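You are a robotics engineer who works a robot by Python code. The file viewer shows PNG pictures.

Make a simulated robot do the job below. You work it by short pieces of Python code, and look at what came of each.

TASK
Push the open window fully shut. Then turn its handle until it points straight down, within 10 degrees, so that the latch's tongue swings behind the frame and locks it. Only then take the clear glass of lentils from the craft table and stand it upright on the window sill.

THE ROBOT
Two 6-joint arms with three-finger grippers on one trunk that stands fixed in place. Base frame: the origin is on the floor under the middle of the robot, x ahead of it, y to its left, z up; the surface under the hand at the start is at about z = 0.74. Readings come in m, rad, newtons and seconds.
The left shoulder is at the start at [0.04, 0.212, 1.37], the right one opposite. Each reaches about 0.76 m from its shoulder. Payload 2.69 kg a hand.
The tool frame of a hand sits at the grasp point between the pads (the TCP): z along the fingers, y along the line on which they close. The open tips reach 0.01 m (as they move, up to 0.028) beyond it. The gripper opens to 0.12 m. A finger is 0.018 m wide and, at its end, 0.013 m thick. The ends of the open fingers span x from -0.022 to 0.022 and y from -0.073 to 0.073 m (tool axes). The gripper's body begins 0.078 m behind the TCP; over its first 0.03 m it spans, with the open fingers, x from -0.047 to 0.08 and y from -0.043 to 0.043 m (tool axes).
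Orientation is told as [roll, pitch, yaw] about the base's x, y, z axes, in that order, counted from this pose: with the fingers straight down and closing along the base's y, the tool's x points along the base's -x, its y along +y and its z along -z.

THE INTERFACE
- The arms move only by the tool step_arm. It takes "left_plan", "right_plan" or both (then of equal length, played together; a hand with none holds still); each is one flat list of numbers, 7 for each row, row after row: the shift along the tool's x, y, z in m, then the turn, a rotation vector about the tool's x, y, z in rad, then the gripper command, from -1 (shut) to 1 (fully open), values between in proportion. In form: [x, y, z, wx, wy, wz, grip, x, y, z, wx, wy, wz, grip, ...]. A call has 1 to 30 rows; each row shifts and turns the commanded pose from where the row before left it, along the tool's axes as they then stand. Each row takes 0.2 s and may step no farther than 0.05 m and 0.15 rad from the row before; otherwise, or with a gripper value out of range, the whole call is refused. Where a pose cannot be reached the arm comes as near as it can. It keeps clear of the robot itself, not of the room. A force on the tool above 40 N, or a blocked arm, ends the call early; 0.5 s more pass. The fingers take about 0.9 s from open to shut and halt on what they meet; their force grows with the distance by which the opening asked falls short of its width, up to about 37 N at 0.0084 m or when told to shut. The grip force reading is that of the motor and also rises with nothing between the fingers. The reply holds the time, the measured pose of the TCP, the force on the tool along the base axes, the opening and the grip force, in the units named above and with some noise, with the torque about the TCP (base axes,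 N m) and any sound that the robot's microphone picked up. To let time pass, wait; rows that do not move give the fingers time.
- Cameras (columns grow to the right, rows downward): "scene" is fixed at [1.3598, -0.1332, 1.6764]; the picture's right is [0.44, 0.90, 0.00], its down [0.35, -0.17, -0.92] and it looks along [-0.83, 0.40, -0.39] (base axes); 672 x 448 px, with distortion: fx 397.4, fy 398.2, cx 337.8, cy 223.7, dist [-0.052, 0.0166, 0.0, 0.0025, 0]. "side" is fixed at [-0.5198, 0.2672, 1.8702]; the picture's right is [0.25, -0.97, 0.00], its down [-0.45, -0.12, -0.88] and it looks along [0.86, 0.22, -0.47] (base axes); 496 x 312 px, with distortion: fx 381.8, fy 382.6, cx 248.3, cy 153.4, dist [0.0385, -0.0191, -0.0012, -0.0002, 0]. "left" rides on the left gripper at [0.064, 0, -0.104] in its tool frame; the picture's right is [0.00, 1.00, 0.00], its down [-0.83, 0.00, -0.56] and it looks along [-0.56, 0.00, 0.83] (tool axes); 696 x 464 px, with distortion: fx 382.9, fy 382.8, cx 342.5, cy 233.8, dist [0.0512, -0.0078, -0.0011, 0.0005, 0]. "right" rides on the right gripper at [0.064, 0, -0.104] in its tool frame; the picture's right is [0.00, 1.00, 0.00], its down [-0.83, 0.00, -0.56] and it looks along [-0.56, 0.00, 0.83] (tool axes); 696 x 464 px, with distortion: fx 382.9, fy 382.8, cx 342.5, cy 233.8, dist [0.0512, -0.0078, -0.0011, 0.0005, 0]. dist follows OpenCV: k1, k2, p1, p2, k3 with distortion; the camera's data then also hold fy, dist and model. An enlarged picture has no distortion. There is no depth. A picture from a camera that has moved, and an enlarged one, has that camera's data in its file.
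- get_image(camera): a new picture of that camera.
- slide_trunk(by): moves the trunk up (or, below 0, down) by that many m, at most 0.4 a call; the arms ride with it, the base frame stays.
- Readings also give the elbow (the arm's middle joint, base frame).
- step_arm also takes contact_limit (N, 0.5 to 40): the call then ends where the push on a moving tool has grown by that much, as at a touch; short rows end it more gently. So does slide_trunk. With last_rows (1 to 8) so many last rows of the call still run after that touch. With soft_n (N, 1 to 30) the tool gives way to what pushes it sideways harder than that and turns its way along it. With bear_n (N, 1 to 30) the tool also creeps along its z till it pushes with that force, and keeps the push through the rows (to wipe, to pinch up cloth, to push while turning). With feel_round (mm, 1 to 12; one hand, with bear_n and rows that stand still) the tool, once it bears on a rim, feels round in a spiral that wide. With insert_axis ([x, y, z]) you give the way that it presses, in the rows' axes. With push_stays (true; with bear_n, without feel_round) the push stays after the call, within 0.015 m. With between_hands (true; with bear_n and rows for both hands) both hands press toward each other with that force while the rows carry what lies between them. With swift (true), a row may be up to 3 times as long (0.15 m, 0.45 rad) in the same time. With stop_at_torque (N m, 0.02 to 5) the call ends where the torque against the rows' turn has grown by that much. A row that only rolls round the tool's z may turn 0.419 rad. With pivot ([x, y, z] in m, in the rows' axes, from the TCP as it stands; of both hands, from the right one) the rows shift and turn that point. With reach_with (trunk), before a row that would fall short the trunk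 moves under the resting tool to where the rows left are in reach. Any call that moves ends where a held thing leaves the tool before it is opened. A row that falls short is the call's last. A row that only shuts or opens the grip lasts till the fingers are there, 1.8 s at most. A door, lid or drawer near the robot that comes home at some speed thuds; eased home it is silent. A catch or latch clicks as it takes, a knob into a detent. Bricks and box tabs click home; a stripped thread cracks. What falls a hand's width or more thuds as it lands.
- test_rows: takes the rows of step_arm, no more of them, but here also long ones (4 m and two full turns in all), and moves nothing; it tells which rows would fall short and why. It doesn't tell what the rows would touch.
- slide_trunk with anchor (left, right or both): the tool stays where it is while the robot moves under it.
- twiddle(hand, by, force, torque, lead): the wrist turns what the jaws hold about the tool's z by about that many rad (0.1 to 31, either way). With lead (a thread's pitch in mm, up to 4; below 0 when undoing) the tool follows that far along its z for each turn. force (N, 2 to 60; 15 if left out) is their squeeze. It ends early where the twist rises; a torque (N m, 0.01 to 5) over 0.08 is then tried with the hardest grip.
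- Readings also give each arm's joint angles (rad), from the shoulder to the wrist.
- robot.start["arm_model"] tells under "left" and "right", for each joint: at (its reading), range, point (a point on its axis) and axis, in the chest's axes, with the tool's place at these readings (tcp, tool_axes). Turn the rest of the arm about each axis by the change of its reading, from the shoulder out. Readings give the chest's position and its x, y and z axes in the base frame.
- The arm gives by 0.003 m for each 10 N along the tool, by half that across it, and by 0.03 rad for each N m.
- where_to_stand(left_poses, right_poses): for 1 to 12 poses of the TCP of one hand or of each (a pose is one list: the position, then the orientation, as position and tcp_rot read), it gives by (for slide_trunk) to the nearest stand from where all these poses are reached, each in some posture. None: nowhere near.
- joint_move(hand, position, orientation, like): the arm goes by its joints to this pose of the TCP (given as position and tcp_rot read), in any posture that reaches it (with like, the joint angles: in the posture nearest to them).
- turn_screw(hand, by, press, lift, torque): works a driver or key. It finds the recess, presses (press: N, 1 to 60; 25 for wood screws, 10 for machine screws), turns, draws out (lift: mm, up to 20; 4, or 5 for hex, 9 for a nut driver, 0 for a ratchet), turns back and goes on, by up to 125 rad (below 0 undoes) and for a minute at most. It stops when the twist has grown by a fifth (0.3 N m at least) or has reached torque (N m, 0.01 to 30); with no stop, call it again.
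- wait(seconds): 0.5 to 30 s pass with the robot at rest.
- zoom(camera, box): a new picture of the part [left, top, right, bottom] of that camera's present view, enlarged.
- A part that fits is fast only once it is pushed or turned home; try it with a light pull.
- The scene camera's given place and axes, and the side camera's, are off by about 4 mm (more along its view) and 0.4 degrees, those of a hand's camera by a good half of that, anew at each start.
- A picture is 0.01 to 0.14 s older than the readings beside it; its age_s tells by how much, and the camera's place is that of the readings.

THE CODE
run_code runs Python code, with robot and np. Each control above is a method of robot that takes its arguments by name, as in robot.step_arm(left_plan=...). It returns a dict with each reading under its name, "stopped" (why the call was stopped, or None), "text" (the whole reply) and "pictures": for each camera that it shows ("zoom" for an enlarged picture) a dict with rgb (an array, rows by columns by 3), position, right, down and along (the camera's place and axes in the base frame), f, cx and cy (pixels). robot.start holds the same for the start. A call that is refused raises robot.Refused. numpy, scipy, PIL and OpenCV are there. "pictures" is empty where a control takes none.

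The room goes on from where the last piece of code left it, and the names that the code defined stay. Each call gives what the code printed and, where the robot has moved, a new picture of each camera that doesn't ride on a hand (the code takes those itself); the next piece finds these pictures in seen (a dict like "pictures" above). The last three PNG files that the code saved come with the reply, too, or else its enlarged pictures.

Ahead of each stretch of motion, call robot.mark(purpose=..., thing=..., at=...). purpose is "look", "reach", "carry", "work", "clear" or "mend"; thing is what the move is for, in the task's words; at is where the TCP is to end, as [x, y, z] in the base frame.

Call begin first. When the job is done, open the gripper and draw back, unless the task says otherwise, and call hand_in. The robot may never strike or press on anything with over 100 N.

Request:
begin()

```text
The code runs in /workdir/runs/start0.
time: 0.0
left_position: [0.5518, 0.2125, 1.295]
left_tcp_rot: [0.0, 0.004, 0.0]
left_wrist_force: [-0.6, -0.2, -0.6]
left_torque: [0.0, 0.01, -0.01]
left_gripper_width: 0.12
left_grip_force: 0.1
left_joint angles: [1.829, 0.0, 0.0, 0.04, 0.0, -1.873, 0.0]
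left_elbow: [0.3164, 0.2135, 1.4725]
right_position: [0.5517, -0.2117, 1.1366]
right_tcp_rot: [0.001, 0.0, 0.0]
right_wrist_force: [-1.2, 0.1, 0.2]
right_torque: [0.01, -0.01, 0.05]
right_gripper_width: 0.12
right_grip_force: 0.0
right_joint angles: [1.185, 0.0, 0.0, 0.803, 0.0, -1.988, 0.0]
right_elbow: [0.3231, -0.2105, 1.2844]
trunk travel left (down, up): [-0.497, 0.0]
chest position: [0.0006, 0.0007, 1.3696]
chest axes: [[1.0, 0.0, -0.0003], [0.0, 1.0, 0.0], [0.0003, 0.0, 1.0]]
at 0 s; pictures: scene, side
```

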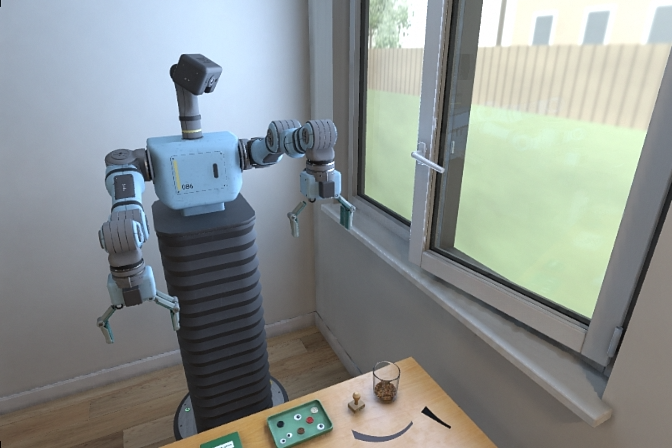

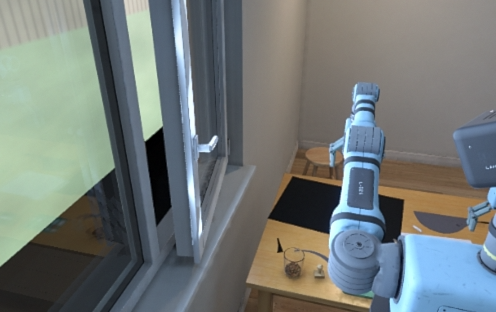

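```python
import json
print(robot.start.keys())
print(robot.start['arm_model'])
for k,v in robot.start['pictures'].items():
    print(k,{a:b for a,b in v.items() if a!='rgb'})
from PIL import Image
def save(p,name): Image.fromarray(np.asarray(p['rgb']).astype(np.uint8)).save(name)
z1=robot.zoom(camera='scene',box=[330,0,672,448])
z2=robot.zoom(camera='side',box=[100,0,330,312])
z3=robot.zoom(camera='scene',box=[390,120,480,200])
print({a:b for a,b in z1['pictures']['zoom'].items() if a!='rgb'}, z1['pictures']['zoom']['rgb'].shape)
```

```text
dict_keys(['stopped', 'text', 'time', 'left_position', 'left_tcp_rot', 'left_wrist_force', 'left_torque', 'left_gripper_width', 'left_grip_force', 'left_joint angles', 'left_elbow', 'right_position', 'right_tcp_rot', 'right_wrist_force', 'right_torque', 'right_gripper_width', 'right_grip_force', 'right_joint angles', 'right_elbow', 'trunk travel left (down, up)', 'chest position', 'chest axes', 'pictures', 'arm_model'])
{'left': {'at': [1.82858, 0.0, 0.0, 0.03997, -0.00017, -1.87204, -0.00017], 'range': [[-1.15192, 2.96706], [-0.40143, 2.56563], [0.0, 0.0], [0.03491, 2.51327], [-2.86234, 2.86234], [-2.00713, 2.00713], [-3.00197, 3.00197]], 'point': [[0.0397, 0.1474, 0.0001], [0.0397, 0.212, 0.0001], [0.1247, 0.212, 0.0226], [0.316, 0.212, 0.1017], [0.3972, 0.212, 0.0977], [0.5525, 0.212, 0.1454], [0.5523, 0.212, 0.0904]], 'axis': [[0.0, -1.0, 0.0], [-0.2552, 0.0, 0.9669], [0.0, 0.0, 0.0], [0.0, -1.0, 0.0], [-0.9559, 0.0, -0.2936], [0.0001, -1.0, -0.0003], [0.0032, -0.0003, 1.0]], 'slides': [False, False, False, False, False, False, False], 'tcp': [0.5518, 0.2121, -0.075], 'tool_axes': [[-1.0, 0.0002, 0.0032], [0.0002, 1.0, 0.0003], [-0.0032, 0.0003, -1.0]]}, 'right': {'at': [1.18543, 0.0, 0.0, 0.80338, 0.00017, -1.9888, 0.00035], 'range':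 [[-1.15192, 2.96706], [-0.40143, 2.56563], [0.0, 0.0], [0.03491, 2.51327], [-2.86234, 2.86234], [-2.00713, 2.00713], [-3.00197, 3.00197]], 'point': [[0.0397, -0.1474, 0.0001], [0.0397, -0.2121, 0.0001], [0.1212, -0.2121, -0.0329], [0.3217, -0.2121, -0.0843], [0.4028, -0.2121, -0.0786], [0.5513, -0.2121, -0.0127], [0.5513, -0.2121, -0.0677]], 'axis': [[0.0, -1.0, 0.0], [-0.3757, 0.0, -0.9267], [0.0, 0.0, 0.0], [-0.0001, -1.0, 0.0], [0.9138, -0.0001, 0.4061], [0.0, -1.0, -0.0002], [0.0002, 0.0002, -1.0]], 'slides': [False, False, False, False, False, False, False], 'tcp': [0.5513, -0.2121, -0.2331], 'tool_axes': [[-1.0, 0.0004, -0.0002], [0.0004, 1.0, 0.0002], [0.0002, 0.0002, -1.0]]}}
scene {'position': array([ 1.3598, -0.1332,  1.6764]), 'right': array([0.4353, 0.9003, 0.    ]), 'down': array([ 0.3494, -0.169 , -0.9216]), 'along': array([-0.8297,  0.4012, -0.3881]), 'f': 397.4, 'cx': 337.8, 'cy': 223.7, 'fy': 398.2, 'dist': array([-0.052 ,  0.0166,  0.    ,  0.0025,  0.    ]), 'model': 'radial', 'age_s': 0.099}
right {'position': array([ 0.4879, -0.2136,  1.2398]), 'right': array([-4.5e-03,  1.0e+00,  6.0e-04]), 'down': array([0.8316, 0.0034, 0.5555]), 'along': array([ 0.5555,  0.003 , -0.8316]), 'f': 382.9, 'cx': 342.5, 'cy': 233.8, 'fy': 382.8, 'dist': array([ 0.0512, -0.0078, -0.0011,  0.0005,  0.    ]), 'model': 'radial', 'age_s': 0.033}
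left {'position': array([0.4885, 0.2115, 1.399 ]), 'right': array([4.e-03, 1.e+00, 9.e-04]), 'down': array([ 0.8336, -0.0038,  0.5525]), 'along': array([ 0.5525, -0.0015, -0.8336]), 'f': 382.9, 'cx': 342.5, 'cy': 233.8, 'fy': 382.8, 'dist': array([ 0.0512, -0.0078, -0.0011,  0.0005,  0.    ]), 'model': 'radial', 'age_s': 0.045}
side {'position': array([-0.5198,  0.2672,  1.8702]), 'right': array([ 0.2541, -0.9672,  0.    ]), 'down': array([-0.4516, -0.1187, -0.8843]), 'along': array([ 0.8553,  0.2247, -0.4669]), 'f': 381.8, 'cx': 248.3, 'cy': 153.4, 'fy': 382.6, 'dist': array([ 0.0385, -0.0191, -0.0012, -0.0002,  0.    ]), 'model': 'radial', 'age_s': 0.083}
{'position': array([ 1.3598, -0.1332,  1.6764]), 'right': array([0.4353, 0.9003, 0.    ]), 'down': array([ 0.3494, -0.169 , -0.9216]), 'along': array([-0.8297,  0.4012, -0.3881]), 'f': 385.2, 'cx': 329.0, 'cy': 223.6, 'age_s': 0.099} (448, 672, 3)
at 0 s; pictures: 002_zoom.png, 003_zoom.png, 004_zoom.png
```

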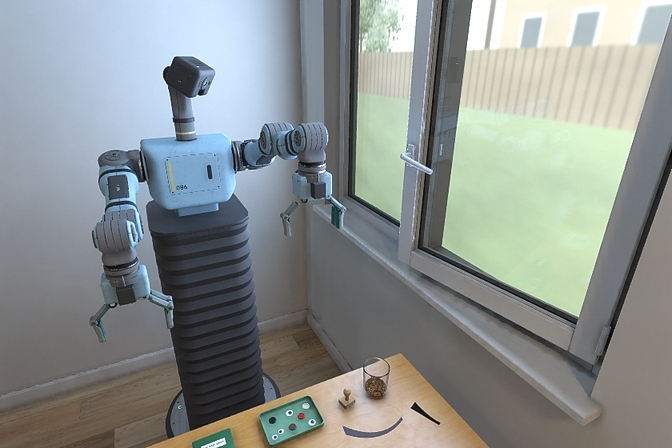

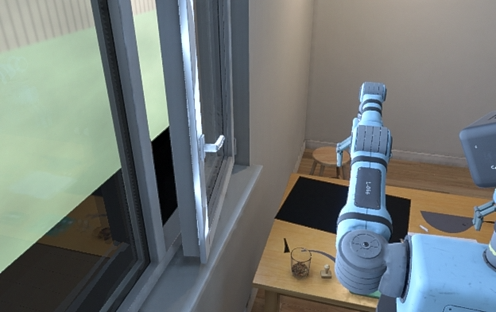

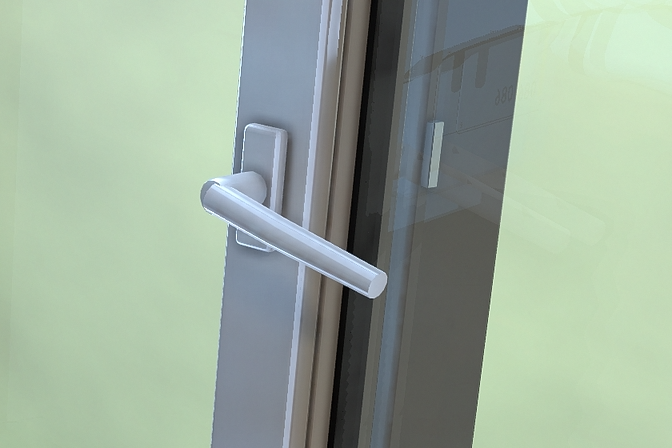

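```python
Z={}
def zoom(name,cam,box):
    r=robot.zoom(camera=cam,box=box); p=r['pictures']['zoom']; Z[name]=p; save(p,name+'.png'); return p
def ray(p,u,v):
    f=p['f']; fy=p.get('fy',f)
    x=(u-p['cx'])/f; y=(v-p['cy'])/fy
    if 'dist' in p and p['dist'] is not None:
        import cv2
        K=np.array([[f,0,p['cx']],[0,fy,p['cy']],[0,0,1.]])
        x,y=cv2.undistortPoints(np.array([[[u,v]]],float),K,np.array(p['dist'],float))[0,0]
    d=np.array(p['along'])+x*np.array(p['right'])+y*np.array(p['down'])
    return np.array(p['position'],float),d/np.linalg.norm(d)
def tri(*obs):
    A=np.zeros((3,3));b=np.zeros(3);rs=[]
    for p,u,v in obs:
        o,d=ray(p,u,v);M=np.eye(3)-np.outer(d,d);A+=M;b+=M@o;rs.append((o,M))
    X=np.linalg.solve(A,b)
    return X.round(4),[round(float(np.linalg.norm(M@(X-o))),4) for o,M in rs]
def hit(p,u,v,ax,val):
    o,d=ray(p,u,v);return (o+d*(val-o[ax])/d[ax]).round(4)
def proj(p,X):
    import cv2
    X=np.atleast_2d(np.array(X,float))-np.array(p['position'])
    c=np.stack([X@p['right'],X@p['down'],X@p['along']],1)
    f=p['f']; fy=p.get('fy',f)
    K=np.array([[f,0,p['cx']],[0,fy,p['cy']],[0,0,1.]])
    d=np.array(p['dist'],float) if 'dist' in p else np.zeros(5)
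    return cv2.projectPoints(c,np.zeros(3),np.zeros(3),K,d)[0][:,0]
Z['sc_handle']=z3['pictures']['zoom']
zoom('si_handle','side',[165,120,255,177])
zoom('si_bottom','side',[130,195,270,283])
zoom('sc_bottom','scene',[370,220,490,300])
```

```text
at 0 s; pictures: si_handle.png, si_bottom.png, sc_bottom.png
```

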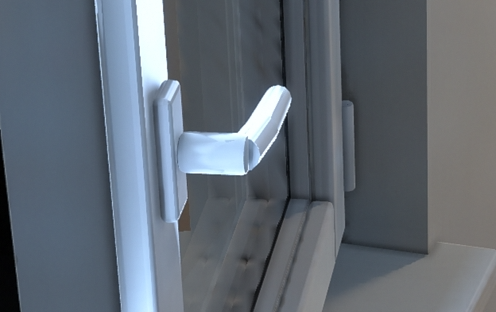

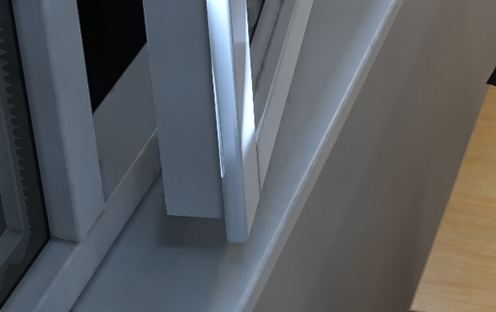

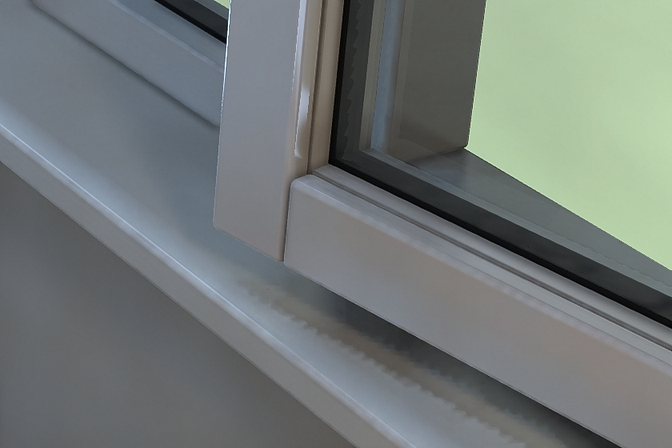

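```python
zoom('sc_hinge','scene',[510,315,672,440])
zoom('sc_glass','scene',[335,345,455,425])
zoom('si_glass','side',[245,230,355,300])
```

```text
at 0 s; pictures: sc_hinge.png, sc_glass.png, si_glass.png
```

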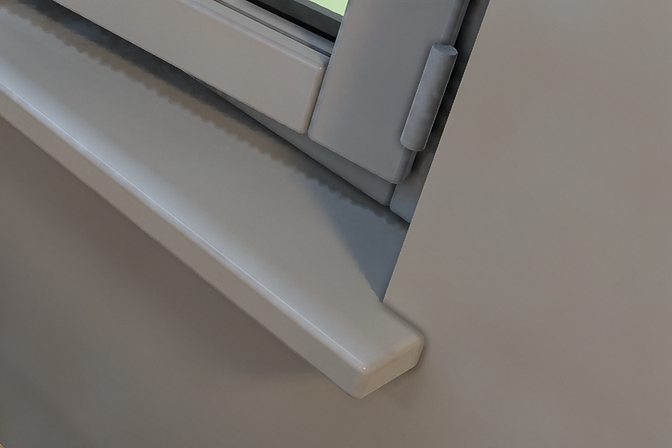

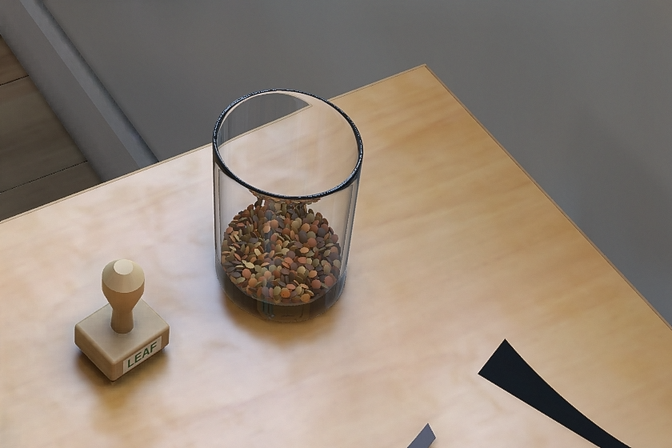

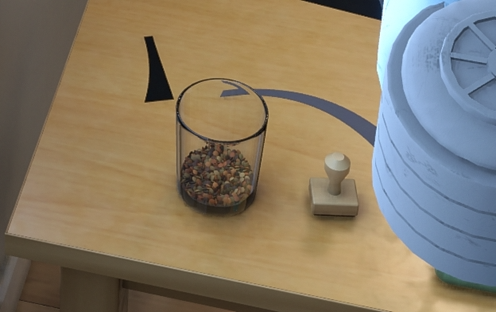

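```python
g=Z
print('table corner',tri((g['sc_glass'],426,65),(g['si_glass'],6,234)))
print('stamp top',tri((g['sc_glass'],123,267),(g['si_glass'],338,157)))
print('black a',tri((g['sc_glass'],505,339),(g['si_glass'],145,102)))
print('black b',tri((g['sc_glass'],478,374),(g['si_glass'],173,99)))
print('glass rim c',tri((g['sc_glass'],288,144),(g['si_glass'],222,110)))
print('glass rim',[hit(g['sc_glass'],u,v,2,0.84) for u,v in[(213,140),(363,150)]])
print('handle tip',tri((g['sc_handle'],377,285),(g['si_handle'],280,96)))
print('handle elbow',tri((g['sc_handle'],214,196),(g['si_handle'],247,154)))
print('handle base',tri((g['sc_handle'],255,188),(g['si_handle'],180,153)))
print('plate top',tri((g['sc_handle'],263,127),(g['si_handle'],175,90)))
print('sash bottom corner',tri((g['sc_bottom'],214,226),(g['si_bottom'],247,241)))
print('hinge top',tri((g['sc_hinge'],445,50),(g['si_handle'],346,102)))
print('hinge bot',tri((g['sc_hinge'],412,146),(g['si_handle'],347,188)))
print('reveal corner',tri((g['sc_hinge'],384,301),(g['si_handle'],428,254)))
zoom('si_sill','side',[200,135,290,192])
zoom('sc_sill','scene',[305,170,425,250])
zoom('si_top','side',[80,0,280,126])
```

```text
table corner (array([0.5161, 0.5506, 0.7428]), [0.0017, 0.0017])
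stamp top (array([0.6214, 0.2811, 0.7984]), [0.001, 0.001])
black a (array([0.7063, 0.4654, 0.7436]), [0.0014, 0.0014])
black b (array([0.7176, 0.4401, 0.7427]), [0.0009, 0.0009])
glass rim c (array([0.6155, 0.3831, 0.8334]), [0.0011, 0.0011])
glass rim [array([0.6015, 0.346 , 0.84  ]), array([0.6421, 0.4135, 0.84  ])]
handle tip (array([0.4778, 0.6325, 1.3679]), [0.0016, 0.0016])
handle elbow (array([0.3616, 0.6095, 1.3927]), [0.0024, 0.0024])
handle base (array([0.3547, 0.6428, 1.3925]), [0.0025, 0.0025])
plate top (array([0.3561, 0.6437, 1.4271]), [0.0027, 0.0027])
sash bottom corner (array([0.3253, 0.6496, 0.995 ]), [0.0016, 0.0016])
hinge top (array([0.9859, 0.7595, 1.1121]), [0.0007, 0.0007])
hinge bot (array([0.9851, 0.7608, 1.0312]), [0.0012, 0.0012])
reveal corner (array([1.0231, 0.7007, 0.9549]), [0.0023, 0.0023])
at 0 s; pictures: si_sill.png, sc_sill.png, si_top.png
```

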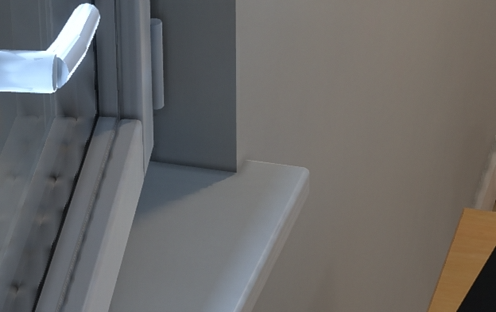

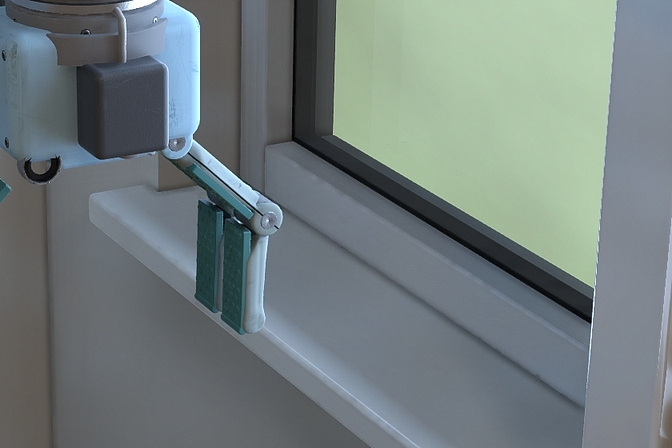

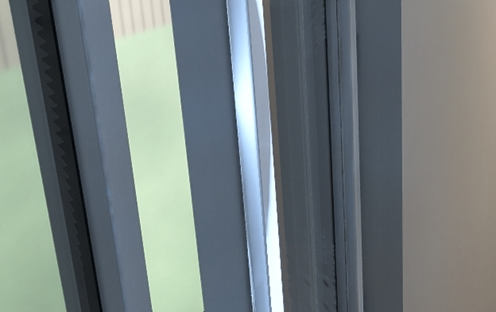

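```python
print('sill far corner top',tri((g['sc_hinge'],361,369),(g['si_sill'],307,170)))
print('sill far corner at wall',tri((g['sc_hinge'],421,335),(g['si_sill'],247,160)))
print('reveal corner',tri((g['sc_hinge'],384,301),(g['si_sill'],237,172)))
for zs in (0.955,0.96):
    print(zs)
    print(' front edge sc',[hit(g['sc_hinge'],u,v,2,zs) for u,v in [(361,369),(200,230),(0,60)]],[hit(g['sc_bottom'],u,v,2,zs) for u,v in [(0,128),(250,320),(410,443)]],[hit(g['sc_sill'],u,v,2,zs) for u,v in [(91,195),(415,445)]])
    print(' front edge si',[hit(g['si_sill'],u,v,2,zs) for u,v in [(307,170),(240,310)]],[hit(g['si_bottom'],u,v,2,zs) for u,v in [(397,0),(238,310)]])
    print(' frame foot sc',[hit(g['sc_sill'],u,v,2,zs) for u,v in [(290,212),(582,408)]],[hit(g['sc_hinge'],u,v,2,zs) for u,v in [(388,207),(190,92),(409,222)]])
    print(' frame foot si',[hit(g['si_bottom'],u,v,2,zs) for u,v in [(68,311),(160,172)]])
    print(' other reveal',hit(g['sc_sill'],158,190,2,zs))
```

```text
sill far corner top (array([1.0479, 0.642 , 0.9505]), [0.0009, 0.0009])
sill far corner at wall (array([1.0495, 0.6981, 0.9527]), [0.0019, 0.0019])
reveal corner (array([1.0232, 0.7004, 0.955 ]), [0.0024, 0.0024])
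0.955
 front edge sc [array([1.0498, 0.6385, 0.955 ]), array([0.9279, 0.6495, 0.955 ]), array([0.7292, 0.6649, 0.955 ])] [array([0.0637, 0.6435, 0.955 ]), array([0.3783, 0.6449, 0.955 ]), array([0.5328, 0.6455, 0.955 ])] [array([-0.4514,  0.6456,  0.955 ]), array([0.1333, 0.6461, 0.955 ])]
 front edge si [array([1.0391, 0.6393, 0.955 ]), array([0.8099, 0.6376, 0.955 ])] [array([0.7848, 0.6369, 0.955 ]), array([0.2813, 0.6424, 0.955 ])]
 frame foot sc [array([-0.3295,  0.7929,  0.955 ]), array([0.1346, 0.7913, 0.955 ])] [array([0.9717, 0.7899, 0.955 ]), array([0.8249, 0.7713, 0.955 ]), array([0.9871, 0.789 , 0.955 ])]
 frame foot si [array([0.2421, 0.7868, 0.955 ]), array([0.4304, 0.7842, 0.955 ])]
 other reveal [-0.4364  0.7084  0.955 ]
0.96
 front edge sc [array([1.0519, 0.6332, 0.96  ]), array([0.9309, 0.644 , 0.96  ]), array([0.7335, 0.6593, 0.96  ])] [array([0.0727, 0.6381, 0.96  ]), array([0.3851, 0.6395, 0.96  ]), array([0.5385, 0.6401, 0.96  ])] [array([-0.4389,  0.6402,  0.96  ]), array([0.1418, 0.6407, 0.96  ])]
 front edge si [array([1.0306, 0.6373, 0.96  ]), array([0.8026, 0.6356, 0.96  ])] [array([0.7777, 0.6349, 0.96  ]), array([0.2769, 0.6404, 0.96  ])]
 frame foot sc [array([-0.3178,  0.7865,  0.96  ]), array([0.1431, 0.7849, 0.96  ])] [array([0.9744, 0.7835, 0.96  ]), array([0.8287, 0.7651, 0.96  ]), array([0.9897, 0.7826, 0.96  ])]
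 frame foot si [array([0.238, 0.784, 0.96 ]), array([0.4252, 0.7813, 0.96  ])]
 other reveal [-0.4239  0.7025  0.96  ]
at 0 s; pictures: none, as the robot has not moved
```

```python
def pic(name,cam):
    p=robot.get_image(camera=cam)['pictures'][cam]; Z[name]=p; save(p,name+'.png'); return p
pic('L0','left');pic('R0','right')
zoom('L0_glass','left',[370,20,550,140])
```

```text
at 0 s; pictures: L0.png, R0.png, L0_glass.png
```

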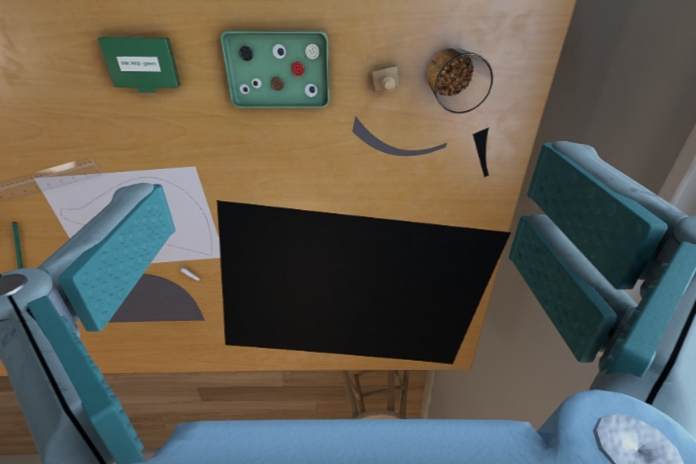

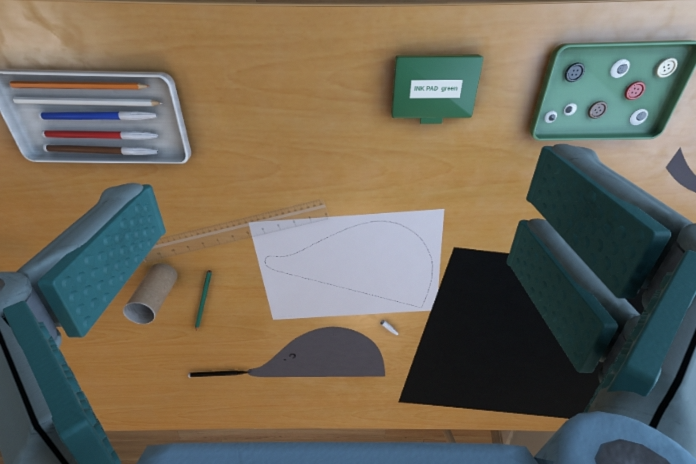

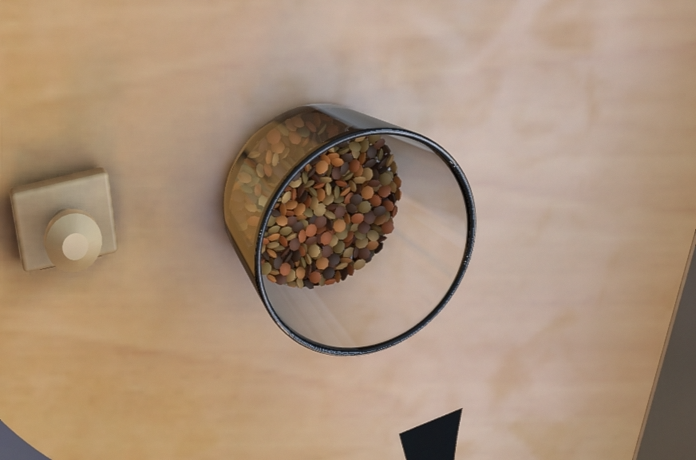

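```python
from scipy.spatial.transform import Rotation as Ro, Slerp
from scipy.optimize import least_squares
print('stamp',tri((g['sc_glass'],123,267),(g['si_glass'],338,157),(g['L0_glass'],75,246)))
print('black a',tri((g['sc_glass'],505,339),(g['si_glass'],145,102),(g['L0_glass'],462,408)))
print('black b',tri((g['sc_glass'],478,374),(g['si_glass'],173,99),(g['L0_glass'],399,433)))
print('rim',tri((g['sc_glass'],288,144),(g['si_glass'],222,110),(g['L0_glass'],366,241)))
def fitc(P):
    P=np.array(P)[:,:2];A=np.c_[2*P,np.ones(len(P))];s=np.linalg.lstsq(A,(P**2).sum(1),rcond=None)[0];return s[:2].round(4),round(float(np.sqrt(s[2]+s[0]**2+s[1]**2)),4)
print(fitc([hit(g['L0_glass'],u,v,2,0.833) for u,v in[(254,262),(477,222),(385,127),(345,356),(297,162),(440,316)]]))
print(fitc([hit(g['sc_glass'],u,v,2,0.833) for u,v in[(212,140),(364,150),(282,88),(295,201)]]))
print(fitc([hit(g['si_glass'],u,v,2,0.833) for u,v in[(176,110),(268,110),(222,78),(222,143)]]))
AM=robot.start['arm_model']['left']
def fk(q,dz=0,full=False):
    R=np.eye(3);t=np.zeros(3);pts=[]
    for i in range(7):
        a=np.array(AM['axis'][i]);p=np.array(AM['point'][i])
        pts.append(R@p+t)
        if np.linalg.norm(a)<.5: continue
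        Ri=Ro.from_rotvec(a/np.linalg.norm(a)*(q[i]-AM['at'][i])).as_matrix()
        t=R@(p-Ri@p)+t;R=R@Ri
    c=np.array([0.0006,0.0007,1.3696+dz])
    P=R@np.array(AM['tcp'])+t+c;T=R@np.array(AM['tool_axes']).T
    return (P,T,np.array(pts)+c) if full else (P,T)
lo=np.array([r[0] for r in AM['range']]);hi=np.array([r[1] for r in AM['range']]);IX=[0,1,3,4,5,6]
def ik(P,T,q0,dz=0):
    def f(x):
        q=np.zeros(7);q[IX]=x;p,t=fk(q,dz)
        return np.r_[p-P,0.3*Ro.from_matrix(t@T.T).as_rotvec()]
    s=least_squares(f,np.clip(np.array(q0)[IX],lo[IX]+1e-4,hi[IX]-1e-4),bounds=(lo[IX],hi[IX]))
    q=np.zeros(7);q[IX]=s.x;return q,np.linalg.norm(s.fun)
T0=np.diag([-1.,1,-1])
def rpy2T(r): return Ro.from_euler('xyz',r).as_matrix()@T0
def T2rpy(T): return Ro.from_matrix(T@T0.T).as_euler('xyz')
def frame(z,x):
    z=np.array(z,float);z/=np.linalg.norm(z);x=np.array(x,float);x-=z*(x@z);x/=np.linalg.norm(x);return np.c_[x,np.cross(z,x),z]
def allik(P,T,dz=0,n=40):
    rng=np.random.default_rng(0);S=[]
    for i in range(n):
        q,e=ik(P,T,rng.uniform(lo,hi),dz)
        if e<1e-4 and not any(np.abs(q-s).max()<.02 for s in S): S.append(q)
    return S
np.set_printoptions(precision=4,suppress=True,linewidth=160)
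for nm,P,T in [('grasp',[0.43,0.62,1.378],frame([-.174,.985,0],[-.96,-.17,.2])),('shut',[0.415,0.72,1.378],frame([0,1,0],[-.98,0,.2])),('down',[0.345,0.72,1.32],frame([0,1,0],[0,0,1])),('pre',[0.445,0.53,1.378],frame([-.174,.985,0],[-.96,-.17,.2]))]:
    print(nm)
    for q in allik(np.array(P),T): print('  ',q,fk(q,0,True)[2][3])
```

```text
stamp (array([0.6219, 0.2804, 0.7985]), [0.0015, 0.0008, 0.0011])
black a (array([0.7057, 0.4647, 0.7431]), [0.0024, 0.0006, 0.0019])
black b (array([0.7172, 0.4392, 0.7423]), [0.0019, 0.0003, 0.0021])
rim (array([0.6146, 0.3825, 0.833 ]), [0.002, 0.0006, 0.0019])
(array([0.6151, 0.3809]), 0.0401)
(array([0.6142, 0.3849]), 0.0407)
(array([0.6156, 0.3822]), 0.0401)
grasp
   [0.9865 0.4949 0.     1.2228 1.9311 1.545  2.2721] [0.2707 0.3519 1.2506]
   [ 0.9867  0.4949  0.      1.2226 -1.2105 -1.545  -0.8696] [0.2708 0.3519 1.2507]
shut
   [0.8981 0.7835 0.     1.1951 2.3184 1.3087 2.3146] [0.22   0.4196 1.2621]
   [-0.8545  2.358   0.      1.1952 -2.3182  1.3088 -2.7609] [0.2151 0.4196 1.4851]
   [ 0.8983  0.7835  0.      1.1949 -0.8233 -1.3088 -0.8271] [0.22   0.4195 1.2621]
   [-0.8548  2.3582  0.      1.1948  0.8237 -1.3087  0.3806] [0.2151 0.4195 1.4851]
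down
   [0.3711 1.0704 0.     1.5447 2.6412 1.5478 1.2121] [0.1172 0.4699 1.2487]
   [-0.6949  2.0711  0.      1.5447 -2.641   1.5479  2.2531] [0.1516 0.4699 1.46  ]
   [ 0.3715  1.0703  0.      1.5445 -0.5005 -1.5478 -1.9298] [0.1172 0.4698 1.2487]
   [-0.6953  2.0714  0.      1.5445  0.5009 -1.5477 -0.8883] [0.1517 0.4698 1.46  ]
pre
   [0.9814 0.2689 0.     1.3283 1.7136 1.6353 2.1918] [0.2906 0.2906 1.2357]
   [ 0.9815  0.2689  0.      1.3282 -1.428  -1.6353 -0.9499] [0.2906 0.2906 1.2358]
at 0 s; pictures: none, as the robot has not moved
```

```python
last=robot.start
def cur(r=None):
    r=r or last
    return np.array(r['left_position'],float),rpy2T(r['left_tcp_rot'])
def rows_from(poses,P,T):
    rows=[]
    for p,t,gr in poses:
        rows+=list(T.T@(p-P))+list(Ro.from_matrix(T.T@t).as_rotvec())+[gr];P,T=p,t
    a=np.array(rows).reshape(-1,7)
    print('rows',len(a),'max step',np.linalg.norm(a[:,:3],axis=1).max().round(4),'max turn',np.linalg.norm(a[:,3:6],axis=1).max().round(4))
    return [float(x) for x in rows]
def ease(n):
    s=np.arange(1,n+1)/n; return 0.5-0.5*np.cos(np.pi*s)
def gw(w): return float(np.clip(w/0.06-1,-1,1))
def slerp(Ta,Tb,s): return Ta@Ro.from_rotvec(s*Ro.from_matrix(Ta.T@Tb).as_rotvec()).as_matrix()
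def show(r):
    global last; last=r
    print('\n'.join(l for l in r['text'].split('\n') if not l.startswith('right_') and not l.startswith('chest axes')))
def check(poses,q,dz=0,every=1):
    for i,(p,t,_) in enumerate(poses):
        q,e=ik(p,t,q,dz)
        if i%every==0 or e>1e-3 or i==len(poses)-1: print(i,p,q,round(e,4))
    return q
Tg=frame([-.174,.985,0],[-.96,-.17,.2]);Ppre=np.array([0.432,0.535,1.379])
P,T=cur()
Wa=P-0.22*T[:,2];Wb=Ppre-0.22*Tg[:,2]
poses=[]
for s in ease(19):
    t=slerp(T,Tg,s);poses.append((Wa+(Wb-Wa)*s+0.22*t[:,2],t,gw(0.12-0.05*s)))
check(poses,last['left_joint angles'])
plan=rows_from(poses,P,T)
print(robot.test_rows(left_plan=plan)['text'])
```

```text
0 [0.5508 0.2155 1.2941] [ 1.8302  0.0009  0.      0.0349 -0.0111 -1.8729 -0.0042] 0.0008
1 [0.5478 0.2246 1.2915] [ 1.8256  0.005   0.      0.0349 -0.045  -1.8774 -0.0184] 0.0027
2 [0.543  0.2393 1.2878] [ 1.818   0.0118  0.      0.0349 -0.1005 -1.8834 -0.0415] 0.0058
3 [0.5364 0.2593 1.2837] [ 1.8076  0.0213  0.      0.0349 -0.1762 -1.8889 -0.0725] 0.01
4 [0.5284 0.2838 1.2801] [ 1.7944  0.0335  0.      0.0349 -0.2696 -1.8913 -0.1096] 0.015
5 [0.5191 0.3118 1.278 ] [ 1.7788  0.0483  0.      0.0349 -0.3777 -1.8887 -0.1503] 0.0208
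6 [0.509  0.3421 1.2782] [ 1.7614  0.0654  0.      0.0349 -0.4968 -1.8793 -0.1913] 0.0269
7 [0.4985 0.3732 1.2813] [ 1.7425  0.0844  0.      0.0349 -0.6227 -1.8627 -0.2294] 0.0332
8 [0.4879 0.4038 1.2874] [ 1.7227  0.1045  0.      0.0349 -0.7517 -1.8395 -0.2613] 0.0395
9 [0.4777 0.4324 1.2963] [ 1.7024  0.1252  0.      0.0349 -0.8799 -1.8115 -0.2848] 0.0455
10 [0.4681 0.4579 1.3075] [ 1.6819  0.1456  0.      0.0349 -1.0045 -1.7809 -0.2986] 0.0512
11 [0.4595 0.4796 1.3201] [ 1.6617  0.1651  0.      0.0349 -1.1226 -1.7505 -0.303 ] 0.0562
12 [0.452  0.4973 1.3332] [ 1.6422  0.1832  0.      0.0349 -1.2317 -1.7224 -0.2993] 0.0606
13 [0.4457 0.5109 1.3458] [ 1.6241  0.1995  0.      0.0349 -1.3294 -1.6983 -0.2898] 0.0644
14 [0.4407 0.5208 1.3571] [ 1.6079  0.2135  0.      0.0349 -1.4133 -1.679  -0.277 ] 0.0674
15 [0.4368 0.5276 1.3664] [ 1.5944  0.225   0.      0.0349 -1.4812 -1.6648 -0.2638] 0.0697
16 [0.4341 0.5319 1.3733] [ 1.5843  0.2334  0.      0.0349 -1.5312 -1.6553 -0.2525] 0.0713
17 [0.4325 0.5343 1.3776] [ 1.578   0.2387  0.      0.0349 -1.5617 -1.65   -0.245 ] 0.0723
18 [0.432 0.535 1.379] [ 1.5758  0.2404  0.      0.0349 -1.572  -1.6482 -0.2423] 0.0726
rows 19 max step 0.033 max turn 0.1297
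left hand would fall short: row 3, 4, 5, 6, 7, 8, 9, 10, 11, 12, 13, 14, 15, 16, 18 (row 3: joint 3 at its end (1 is at the shoulder); short by 0.017 m and 0.052 rad; another posture of the arm reaches the last pose; with reach_with the robot looks for a place from which the rows are in reach)
at 0 s; pictures: scene, side
```

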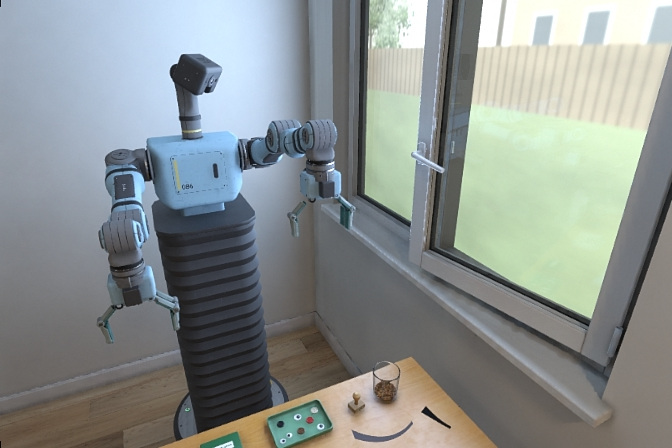

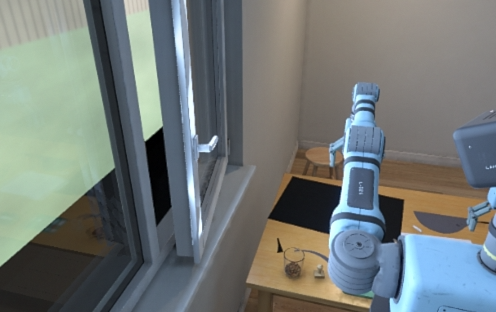

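```python
q0=np.array(last['left_joint angles']);q1,e=ik(Ppre,Tg,[0.98,0.27,0,1.33,-1.43,-1.635,-0.95]);print(q1,e)
for s in np.linspace(0,1,11):
    p,t,pts=fk(q0+(q1-q0)*s,0,True);print(round(s,1),p,t[:,2],pts[5],pts[3])
print(T2rpy(Tg), rpy2T(T2rpy(Tg))-Tg)
```

```text
[ 0.946   0.2974  0.      1.4077 -1.4012 -1.6463 -0.9941] 3.667388407387353e-10
0.0 [0.5522 0.2128 1.2948] [-0.0037  0.0001 -1.    ] [0.553  0.2127 1.5152] [0.3166 0.2127 1.4714]
0.1 [0.5716 0.2575 1.2837] [ 0.0603  0.1312 -0.9895] [0.5583 0.2286 1.5018] [0.3243 0.2214 1.4466]
0.2 [0.5841 0.3036 1.2768] [ 0.1076  0.2699 -0.9569] [0.5603 0.2441 1.4877] [0.3296 0.2301 1.4213]
0.3 [0.589  0.3497 1.2745] [ 0.1357  0.4113 -0.9013] [0.5591 0.2591 1.4732] [0.3324 0.2388 1.3955]
0.4 [0.5863 0.3941 1.2771] [ 0.143   0.5499 -0.8229] [0.5547 0.2729 1.4585] [0.3326 0.2475 1.3698]
0.5 [0.5758 0.4351 1.2847] [ 0.1295  0.6792 -0.7225] [0.5473 0.2854 1.4439] [0.3303 0.2561 1.3442]
0.6 [0.5581 0.4708 1.297 ] [ 0.0963  0.7927 -0.602 ] [0.5369 0.2961 1.4296] [0.3256 0.2647 1.3191]
0.7 [0.5339 0.4998 1.3135] [ 0.0459  0.8843 -0.4647] [0.5238 0.3049 1.4159] [0.3185 0.2733 1.2947]
0.8 [0.5042 0.5207 1.3335] [-0.0184  0.949  -0.3148] [0.5082 0.3115 1.4028] [0.309  0.2818 1.2713]
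0.9 [0.4698 0.5325 1.3557] [-0.093   0.9831 -0.1578] [0.4903 0.3159 1.3905] [0.2974 0.2902 1.2491]
1.0 [0.432 0.535 1.379] [-0.174   0.9848 -0.    ] [0.4703 0.318  1.379 ] [0.2838 0.2986 1.2283]
[1.5708 0.2023 0.1748] [[ 0. -0. -0.]
 [ 0.  0.  0.]
 [ 0.  0. -0.]]
at 0 s; pictures: none, as the robot has not moved
```

```python
robot.mark(purpose='reach',thing='window handle',at=[0.42,0.621,1.38])
r=robot.joint_move(hand='left',position=[float(x) for x in Ppre],orientation=[float(x) for x in T2rpy(Tg)],like=[float(x) for x in q1]);show(r)
pic('L1','left')
```

```text
Traceback (most recent call last):
  File "code10", line 3, in <module>
    r=robot.joint_move(hand='left',position=[float(x) for x in Ppre],orientation=[float(x) for x in T2rpy(Tg)],like=[float(x) for x in q1]);show(r)
Refused: it found no way there; nothing moved
at 0 s; pictures: scene, side
```

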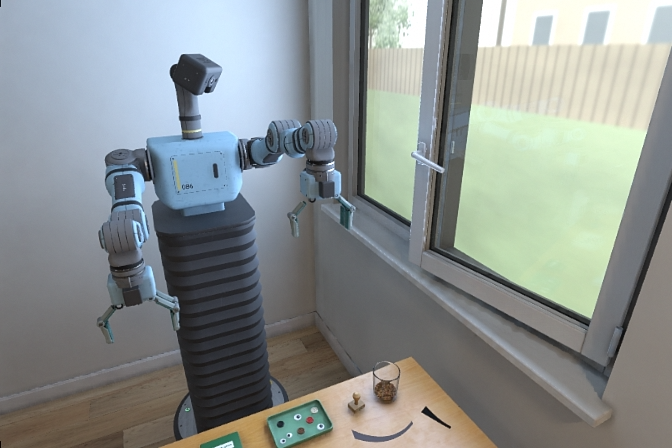

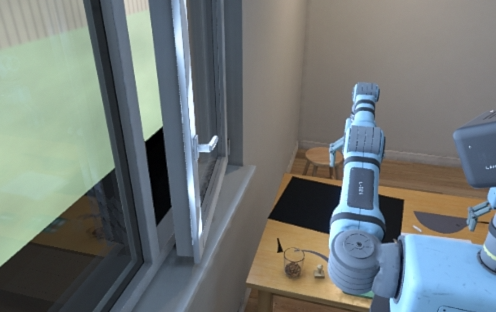

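```python
P,T=cur()
def jpath(q0,q1,ss,g0,g1,dz=0):
    out=[]
    for s in ss:
        p,t=fk(q0+(q1-q0)*s,dz);u,_,vt=np.linalg.svd(t);out.append((p,u@vt,g0+(g1-g0)*s))
    return out
poses=jpath(q0,q1,ease(19),1,gw(0.07))
plan=rows_from(poses,P,T)
rr=robot.test_rows(left_plan=plan);print(rr['text'],rr.keys())
print(robot.where_to_stand(left_poses=[[float(x) for x in np.r_[Ppre,T2rpy(Tg)]]])['text'])
S=np.array([0.0403,0.2127,1.3697])
print([round(float(np.linalg.norm(p-0.2204*t[:,2]-S)),4) for p,t,_ in poses])
```

```text
rows 19 max step 0.0354 max turn 0.1407
every row is in reach dict_keys(['stopped', 'text', 'every row is in reach', 'pictures'])
by: 0.0
[0.5332, 0.5337, 0.5344, 0.5349, 0.5347, 0.5336, 0.5311, 0.527, 0.5211, 0.5135, 0.5044, 0.4943, 0.4836, 0.473, 0.4632, 0.4547, 0.4483, 0.4442, 0.4428]
at 0 s; pictures: scene, side
```

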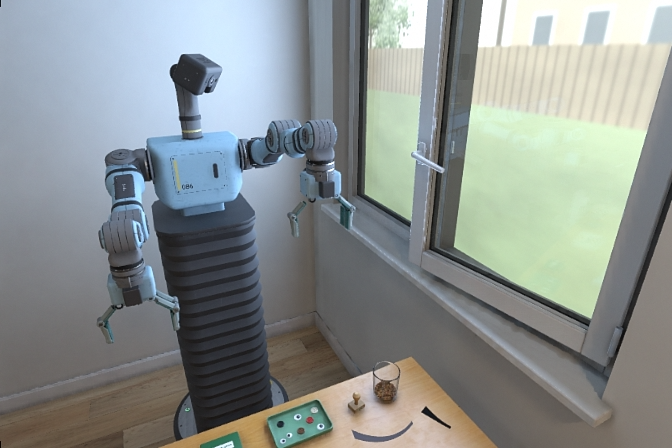

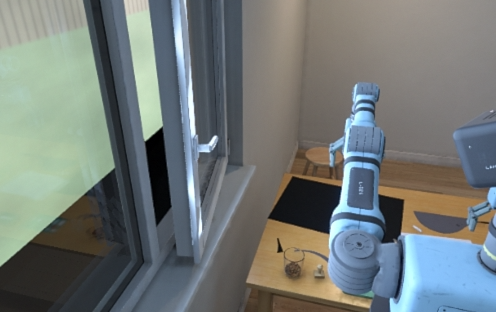

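```python
robot.mark(purpose='reach',thing='window handle',at=[0.42,0.621,1.38])
r=robot.step_arm(left_plan=plan);show(r)
print(cur()[0]-Ppre,Ro.from_matrix(cur()[1]@Tg.T).as_rotvec())
pic('L1','left')
```

```text
time: 1.5
left_position: [0.5683, 0.2496, 1.286]
left_tcp_rot: [0.113, -0.048, -0.024]
left_wrist_force: [-0.6, 0.1, 1.0]
left_torque: [-0.01, -0.01, 0.03]
left_gripper_width: 0.1139
left_grip_force: 0.0
left_joint angles: [1.721, 0.023, 0.0, 0.23, -0.12, -1.895, -0.086]
left_elbow: [0.3274, 0.2194, 1.4392]
left hand out of reach, approached as far as the arm can: row 4 (row 4: the arm is stretched; short by 0.012 m and 0.035 rad)
left joints allow a turn about the tool's z of: [2.793, -2.967]
trunk travel left (down, up): [-0.497, 0.0]
chest position: [0.0005, 0.0004, 1.3692]
[ 0.1363 -0.2854 -0.093 ] [-1.4364 -0.3133 -0.049 ]
at 2 s; pictures: scene, side, L1.png
```

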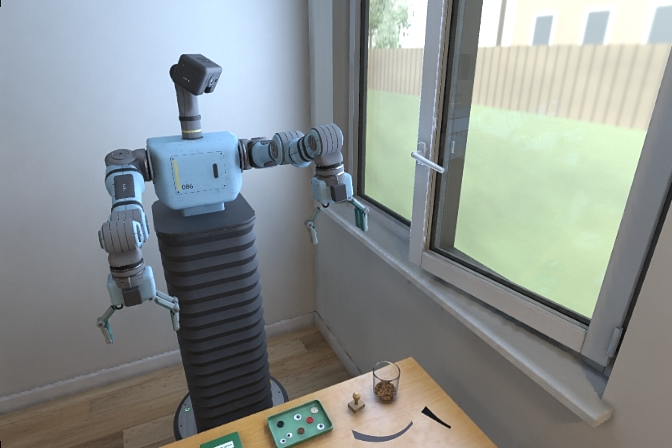

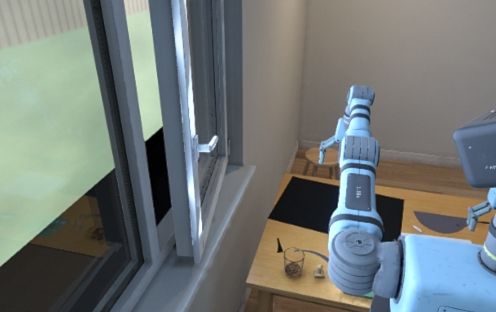

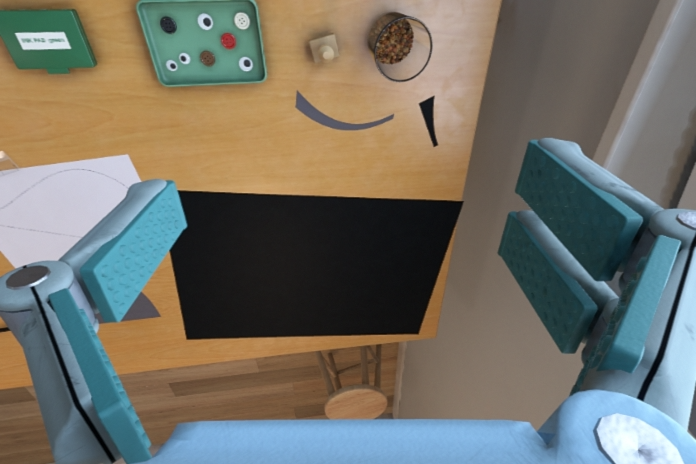

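```python
P,T=cur();q0=np.array(last['left_joint angles'])
print(fk(q0)[0]-P)
Wa=P-0.2204*T[:,2];Wb=Ppre-0.2204*Tg[:,2]
poses=[]
for s in ease(18):
    t=slerp(T,Tg,s);sw=s**1.3;poses.append((Wa+(Wb-Wa)*sw+0.2204*t[:,2],t,gw(0.1139-0.044*s)))
check(poses,q0)
plan=rows_from(poses,P,T)
print(robot.test_rows(left_plan=plan)['text'])
```

```text
[ 0.0009 -0.0001 -0.0007]
0 [0.5676 0.2522 1.286 ] [ 1.6848  0.0235  0.      0.3132 -0.1333 -1.944  -0.0967] 0.0
1 [0.5653 0.26   1.2858] [ 1.6575  0.0252  0.      0.3703 -0.1701 -1.9775 -0.1179] 0.0
2 [0.561  0.2733 1.2854] [ 1.6308  0.0289  0.      0.421  -0.2307 -2.0071 -0.1528] 0.0008
3 [0.5548 0.2916 1.2852] [ 1.6249  0.035   0.      0.4188 -0.3107 -2.0071 -0.1933] 0.0037
4 [0.5466 0.3143 1.2857] [ 1.6109  0.0441  0.      0.4277 -0.4097 -2.0071 -0.2449] 0.0076
5 [0.5368 0.3403 1.2877] [ 1.5841  0.0564  0.      0.4578 -0.525  -2.0071 -0.3089] 0.0121
6 [0.5255 0.3684 1.2916] [ 1.5369  0.0723  0.      0.5251 -0.6541 -2.0071 -0.3899] 0.0166
7 [0.5132 0.3972 1.2977] [ 1.4549  0.0921  0.      0.6607 -0.7956 -2.0071 -0.5003] 0.019
8 [0.5006 0.425  1.3061] [ 1.3308  0.1146  0.      0.8873 -0.9444 -2.0071 -0.6536] 0.0152
9 [0.488  0.4507 1.3162] [ 1.2249  0.1388  0.      1.0993 -1.0711 -2.0071 -0.8071] 0.0015
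10 [0.4759 0.4733 1.3275] [ 1.1669  0.1658  0.      1.1795 -1.1613 -1.9459 -0.8792] 0.0
11 [0.4648 0.4921 1.3391] [ 1.1144  0.1935  0.      1.242  -1.2325 -1.877  -0.9272] 0.0
12 [0.4551 0.507  1.3502] [ 1.0668  0.2207  0.      1.2942 -1.2878 -1.8116 -0.959 ] 0.0
13 [0.4469 0.5182 1.3601] [ 1.0255  0.2458  0.      1.3362 -1.3302 -1.7543 -0.9781] 0.0
14 [0.4404 0.5261 1.3682] [ 0.9917  0.2672  0.      1.368  -1.3618 -1.7078 -0.9881] 0.0
15 [0.4358 0.5312 1.3741] [ 0.9667  0.2836  0.      1.3903 -1.3838 -1.6738 -0.9924] 0.0
16 [0.4329 0.5341 1.3778] [ 0.9512  0.2939  0.      1.4034 -1.3969 -1.6532 -0.9939] 0.0
17 [0.432 0.535 1.379] [ 0.946   0.2974  0.      1.4077 -1.4012 -1.6463 -0.9941] 0.0
rows 18 max step 0.0318 max turn 0.1277
left hand would fall short: row 4, 5, 6, 7, 8, 9, 10, 11, 12, 13, 14, 16 (row 4: joint 5 at its end (1 is at the shoulder); short by 0.01 m and 0.035 rad; another posture of the arm reaches the last pose; with reach_with the robot looks for a place from which the rows are in reach)
at 2 s; pictures: scene, side
```

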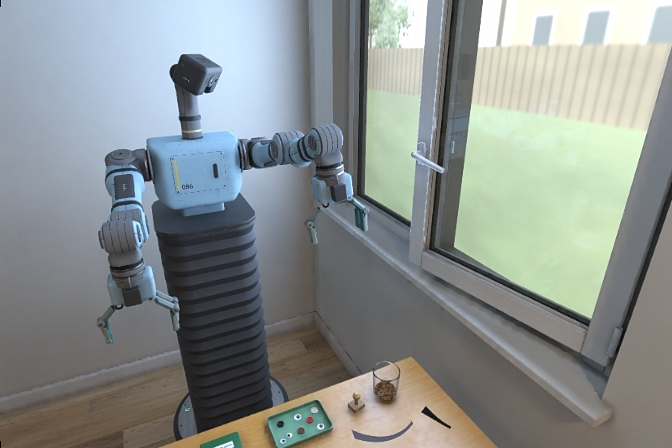

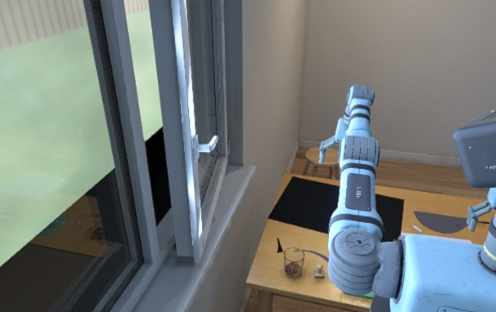

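```python
robot.mark(purpose='reach',thing='window handle',at=[0.42,0.621,1.38])
try:
    r=robot.joint_move(hand='left',position=[float(x) for x in Ppre],orientation=[float(x) for x in T2rpy(Tg)],like=[float(x) for x in q1]);show(r)
    print(cur()[0]-Ppre,Ro.from_matrix(cur()[1]@Tg.T).as_rotvec())
    pic('L2','left')
except robot.Refused as e: print('refused',e)
```

```text
refused it found no way there; nothing moved
at 2 s; pictures: scene, side
```

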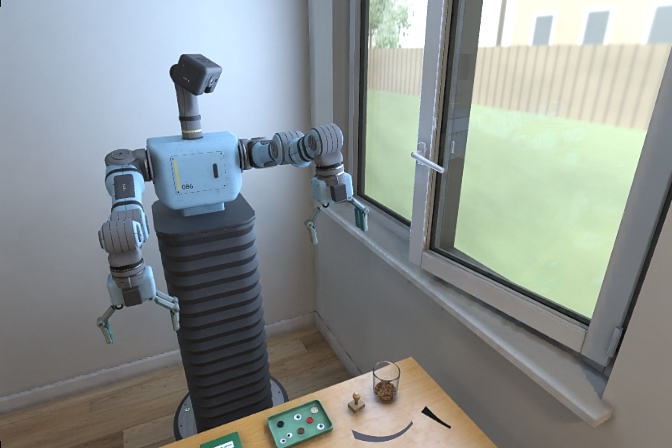

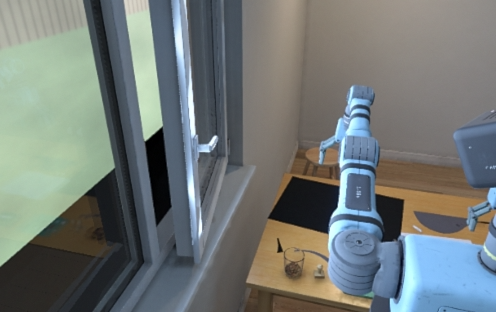

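```python
def ofk(q,dz=0):
    p,t=fk(q,dz);u,_,vt=np.linalg.svd(t);return p,u@vt
P,T=ofk(q0)
poses=[]
n=17
for s in ease(n+1)[1:]:
    q=q0+(q1-q0)*s
    lead=0.12*min(1,s/0.03)*(1-s)
    q[3]+=lead;q[0]-=0.45*lead;q[5]-=0.45*lead
    p,t=ofk(q);poses.append((p,t,gw(0.1139-0.044*s)))
check(poses,q0)
print([round(float(np.linalg.norm(p-0.2204*t[:,2]-S)),4) for p,t,_ in [(P,T,0)]+poses])
plan=rows_from(poses,P,T)
print(robot.test_rows(left_plan=plan)['text'])
```

```text
0 [0.574  0.2617 1.2824] [ 1.6453  0.0313  0.      0.3819 -0.1586 -1.9399 -0.1134] 0.0
1 [0.5776 0.277  1.2796] [ 1.6187  0.0414  0.      0.4209 -0.2058 -1.9287 -0.1468] 0.0
2 [0.5813 0.298  1.2765] [ 1.5827  0.0551  0.      0.4737 -0.2699 -1.9136 -0.1922] 0.0
3 [0.5838 0.3238 1.2742] [ 1.5382  0.072   0.      0.5389 -0.3488 -1.8949 -0.2482] 0.0
4 [0.5839 0.3533 1.2734] [ 1.4867  0.0916  0.      0.6144 -0.4403 -1.8733 -0.313 ] 0.0
5 [0.5806 0.385  1.275 ] [ 1.4298  0.1133  0.      0.698  -0.5415 -1.8494 -0.3848] 0.0
6 [0.573  0.4171 1.2797] [ 1.3691  0.1364  0.      0.787  -0.6494 -1.8239 -0.4612] 0.0
7 [0.5612 0.4474 1.2876] [ 1.3065  0.1602  0.      0.8789 -0.7606 -1.7977 -0.5401] 0.0
8 [0.5455 0.4742 1.2984] [ 1.2439  0.184   0.      0.9707 -0.8719 -1.7714 -0.6189] 0.0
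9 [0.527  0.4962 1.3115] [ 1.1832  0.2071  0.      1.0597 -0.9797 -1.7459 -0.6954] 0.0
10 [0.507  0.5127 1.3258] [ 1.1262  0.2288  0.      1.1433 -1.0809 -1.722  -0.7671] 0.0
11 [0.4872 0.5238 1.3401] [ 1.0748  0.2484  0.      1.2188 -1.1724 -1.7004 -0.8319] 0.0
12 [0.4689 0.5304 1.3531] [ 1.0303  0.2653  0.      1.284  -1.2514 -1.6817 -0.8879] 0.0
13 [0.4535 0.5337 1.3641] [ 0.9943  0.279   0.      1.3368 -1.3154 -1.6666 -0.9333] 0.0
14 [0.4418 0.5348 1.3723] [ 0.9677  0.2891  0.      1.3758 -1.3626 -1.6555 -0.9667] 0.0
15 [0.4345 0.535  1.3773] [ 0.9515  0.2953  0.      1.3997 -1.3915 -1.6486 -0.9872] 0.0
16 [0.432 0.535 1.379] [ 0.946   0.2974  0.      1.4077 -1.4012 -1.6463 -0.9941] 0.0
[0.5349, 0.5329, 0.532, 0.5303, 0.5277, 0.5241, 0.5192, 0.513, 0.5056, 0.4971, 0.4878, 0.4783, 0.469, 0.4604, 0.4531, 0.4475, 0.444, 0.4428]
rows 17 max step 0.0335 max turn 0.1372
every row is in reach
at 2 s; pictures: scene, side
```

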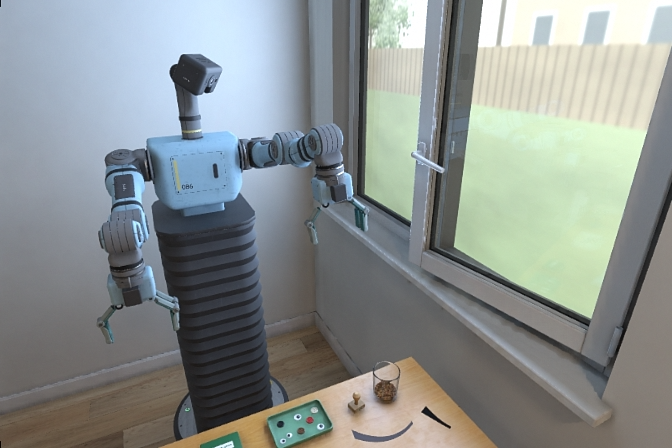

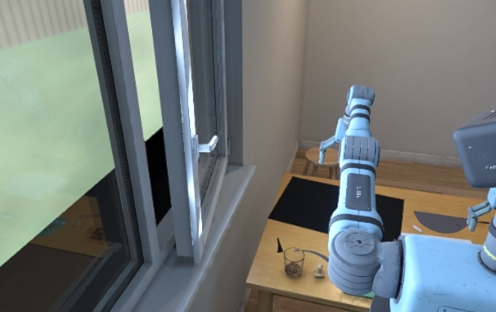

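```python
robot.mark(purpose='reach',thing='window handle',at=[0.42,0.621,1.38])
r=robot.step_arm(left_plan=plan);show(r)
print(cur()[0]-Ppre,Ro.from_matrix(cur()[1]@Tg.T).as_rotvec())
pic('L2','left')
```

```text
time: 5.3
left_position: [0.4299, 0.5354, 1.3767]
left_tcp_rot: [1.568, 0.203, 0.174]
left_wrist_force: [-0.8, -0.9, -0.3]
left_torque: [0.03, 0.01, 0.04]
left_gripper_width: 0.0716
left_grip_force: 0.1
left_joint angles: [0.935, 0.3, 0.0, 1.419, -1.395, -1.649, -0.995]
left_elbow: [0.2827, 0.2968, 1.2246]
left joints allow a turn about the tool's z of: [1.92, -4.014]
trunk travel left (down, up): [-0.497, 0.0]
chest position: [0.0006, 0.0008, 1.3693]
[-0.0021  0.0004 -0.0023] [-0.0028  0.0002 -0.0003]
at 5 s; pictures: scene, side, L2.png
```

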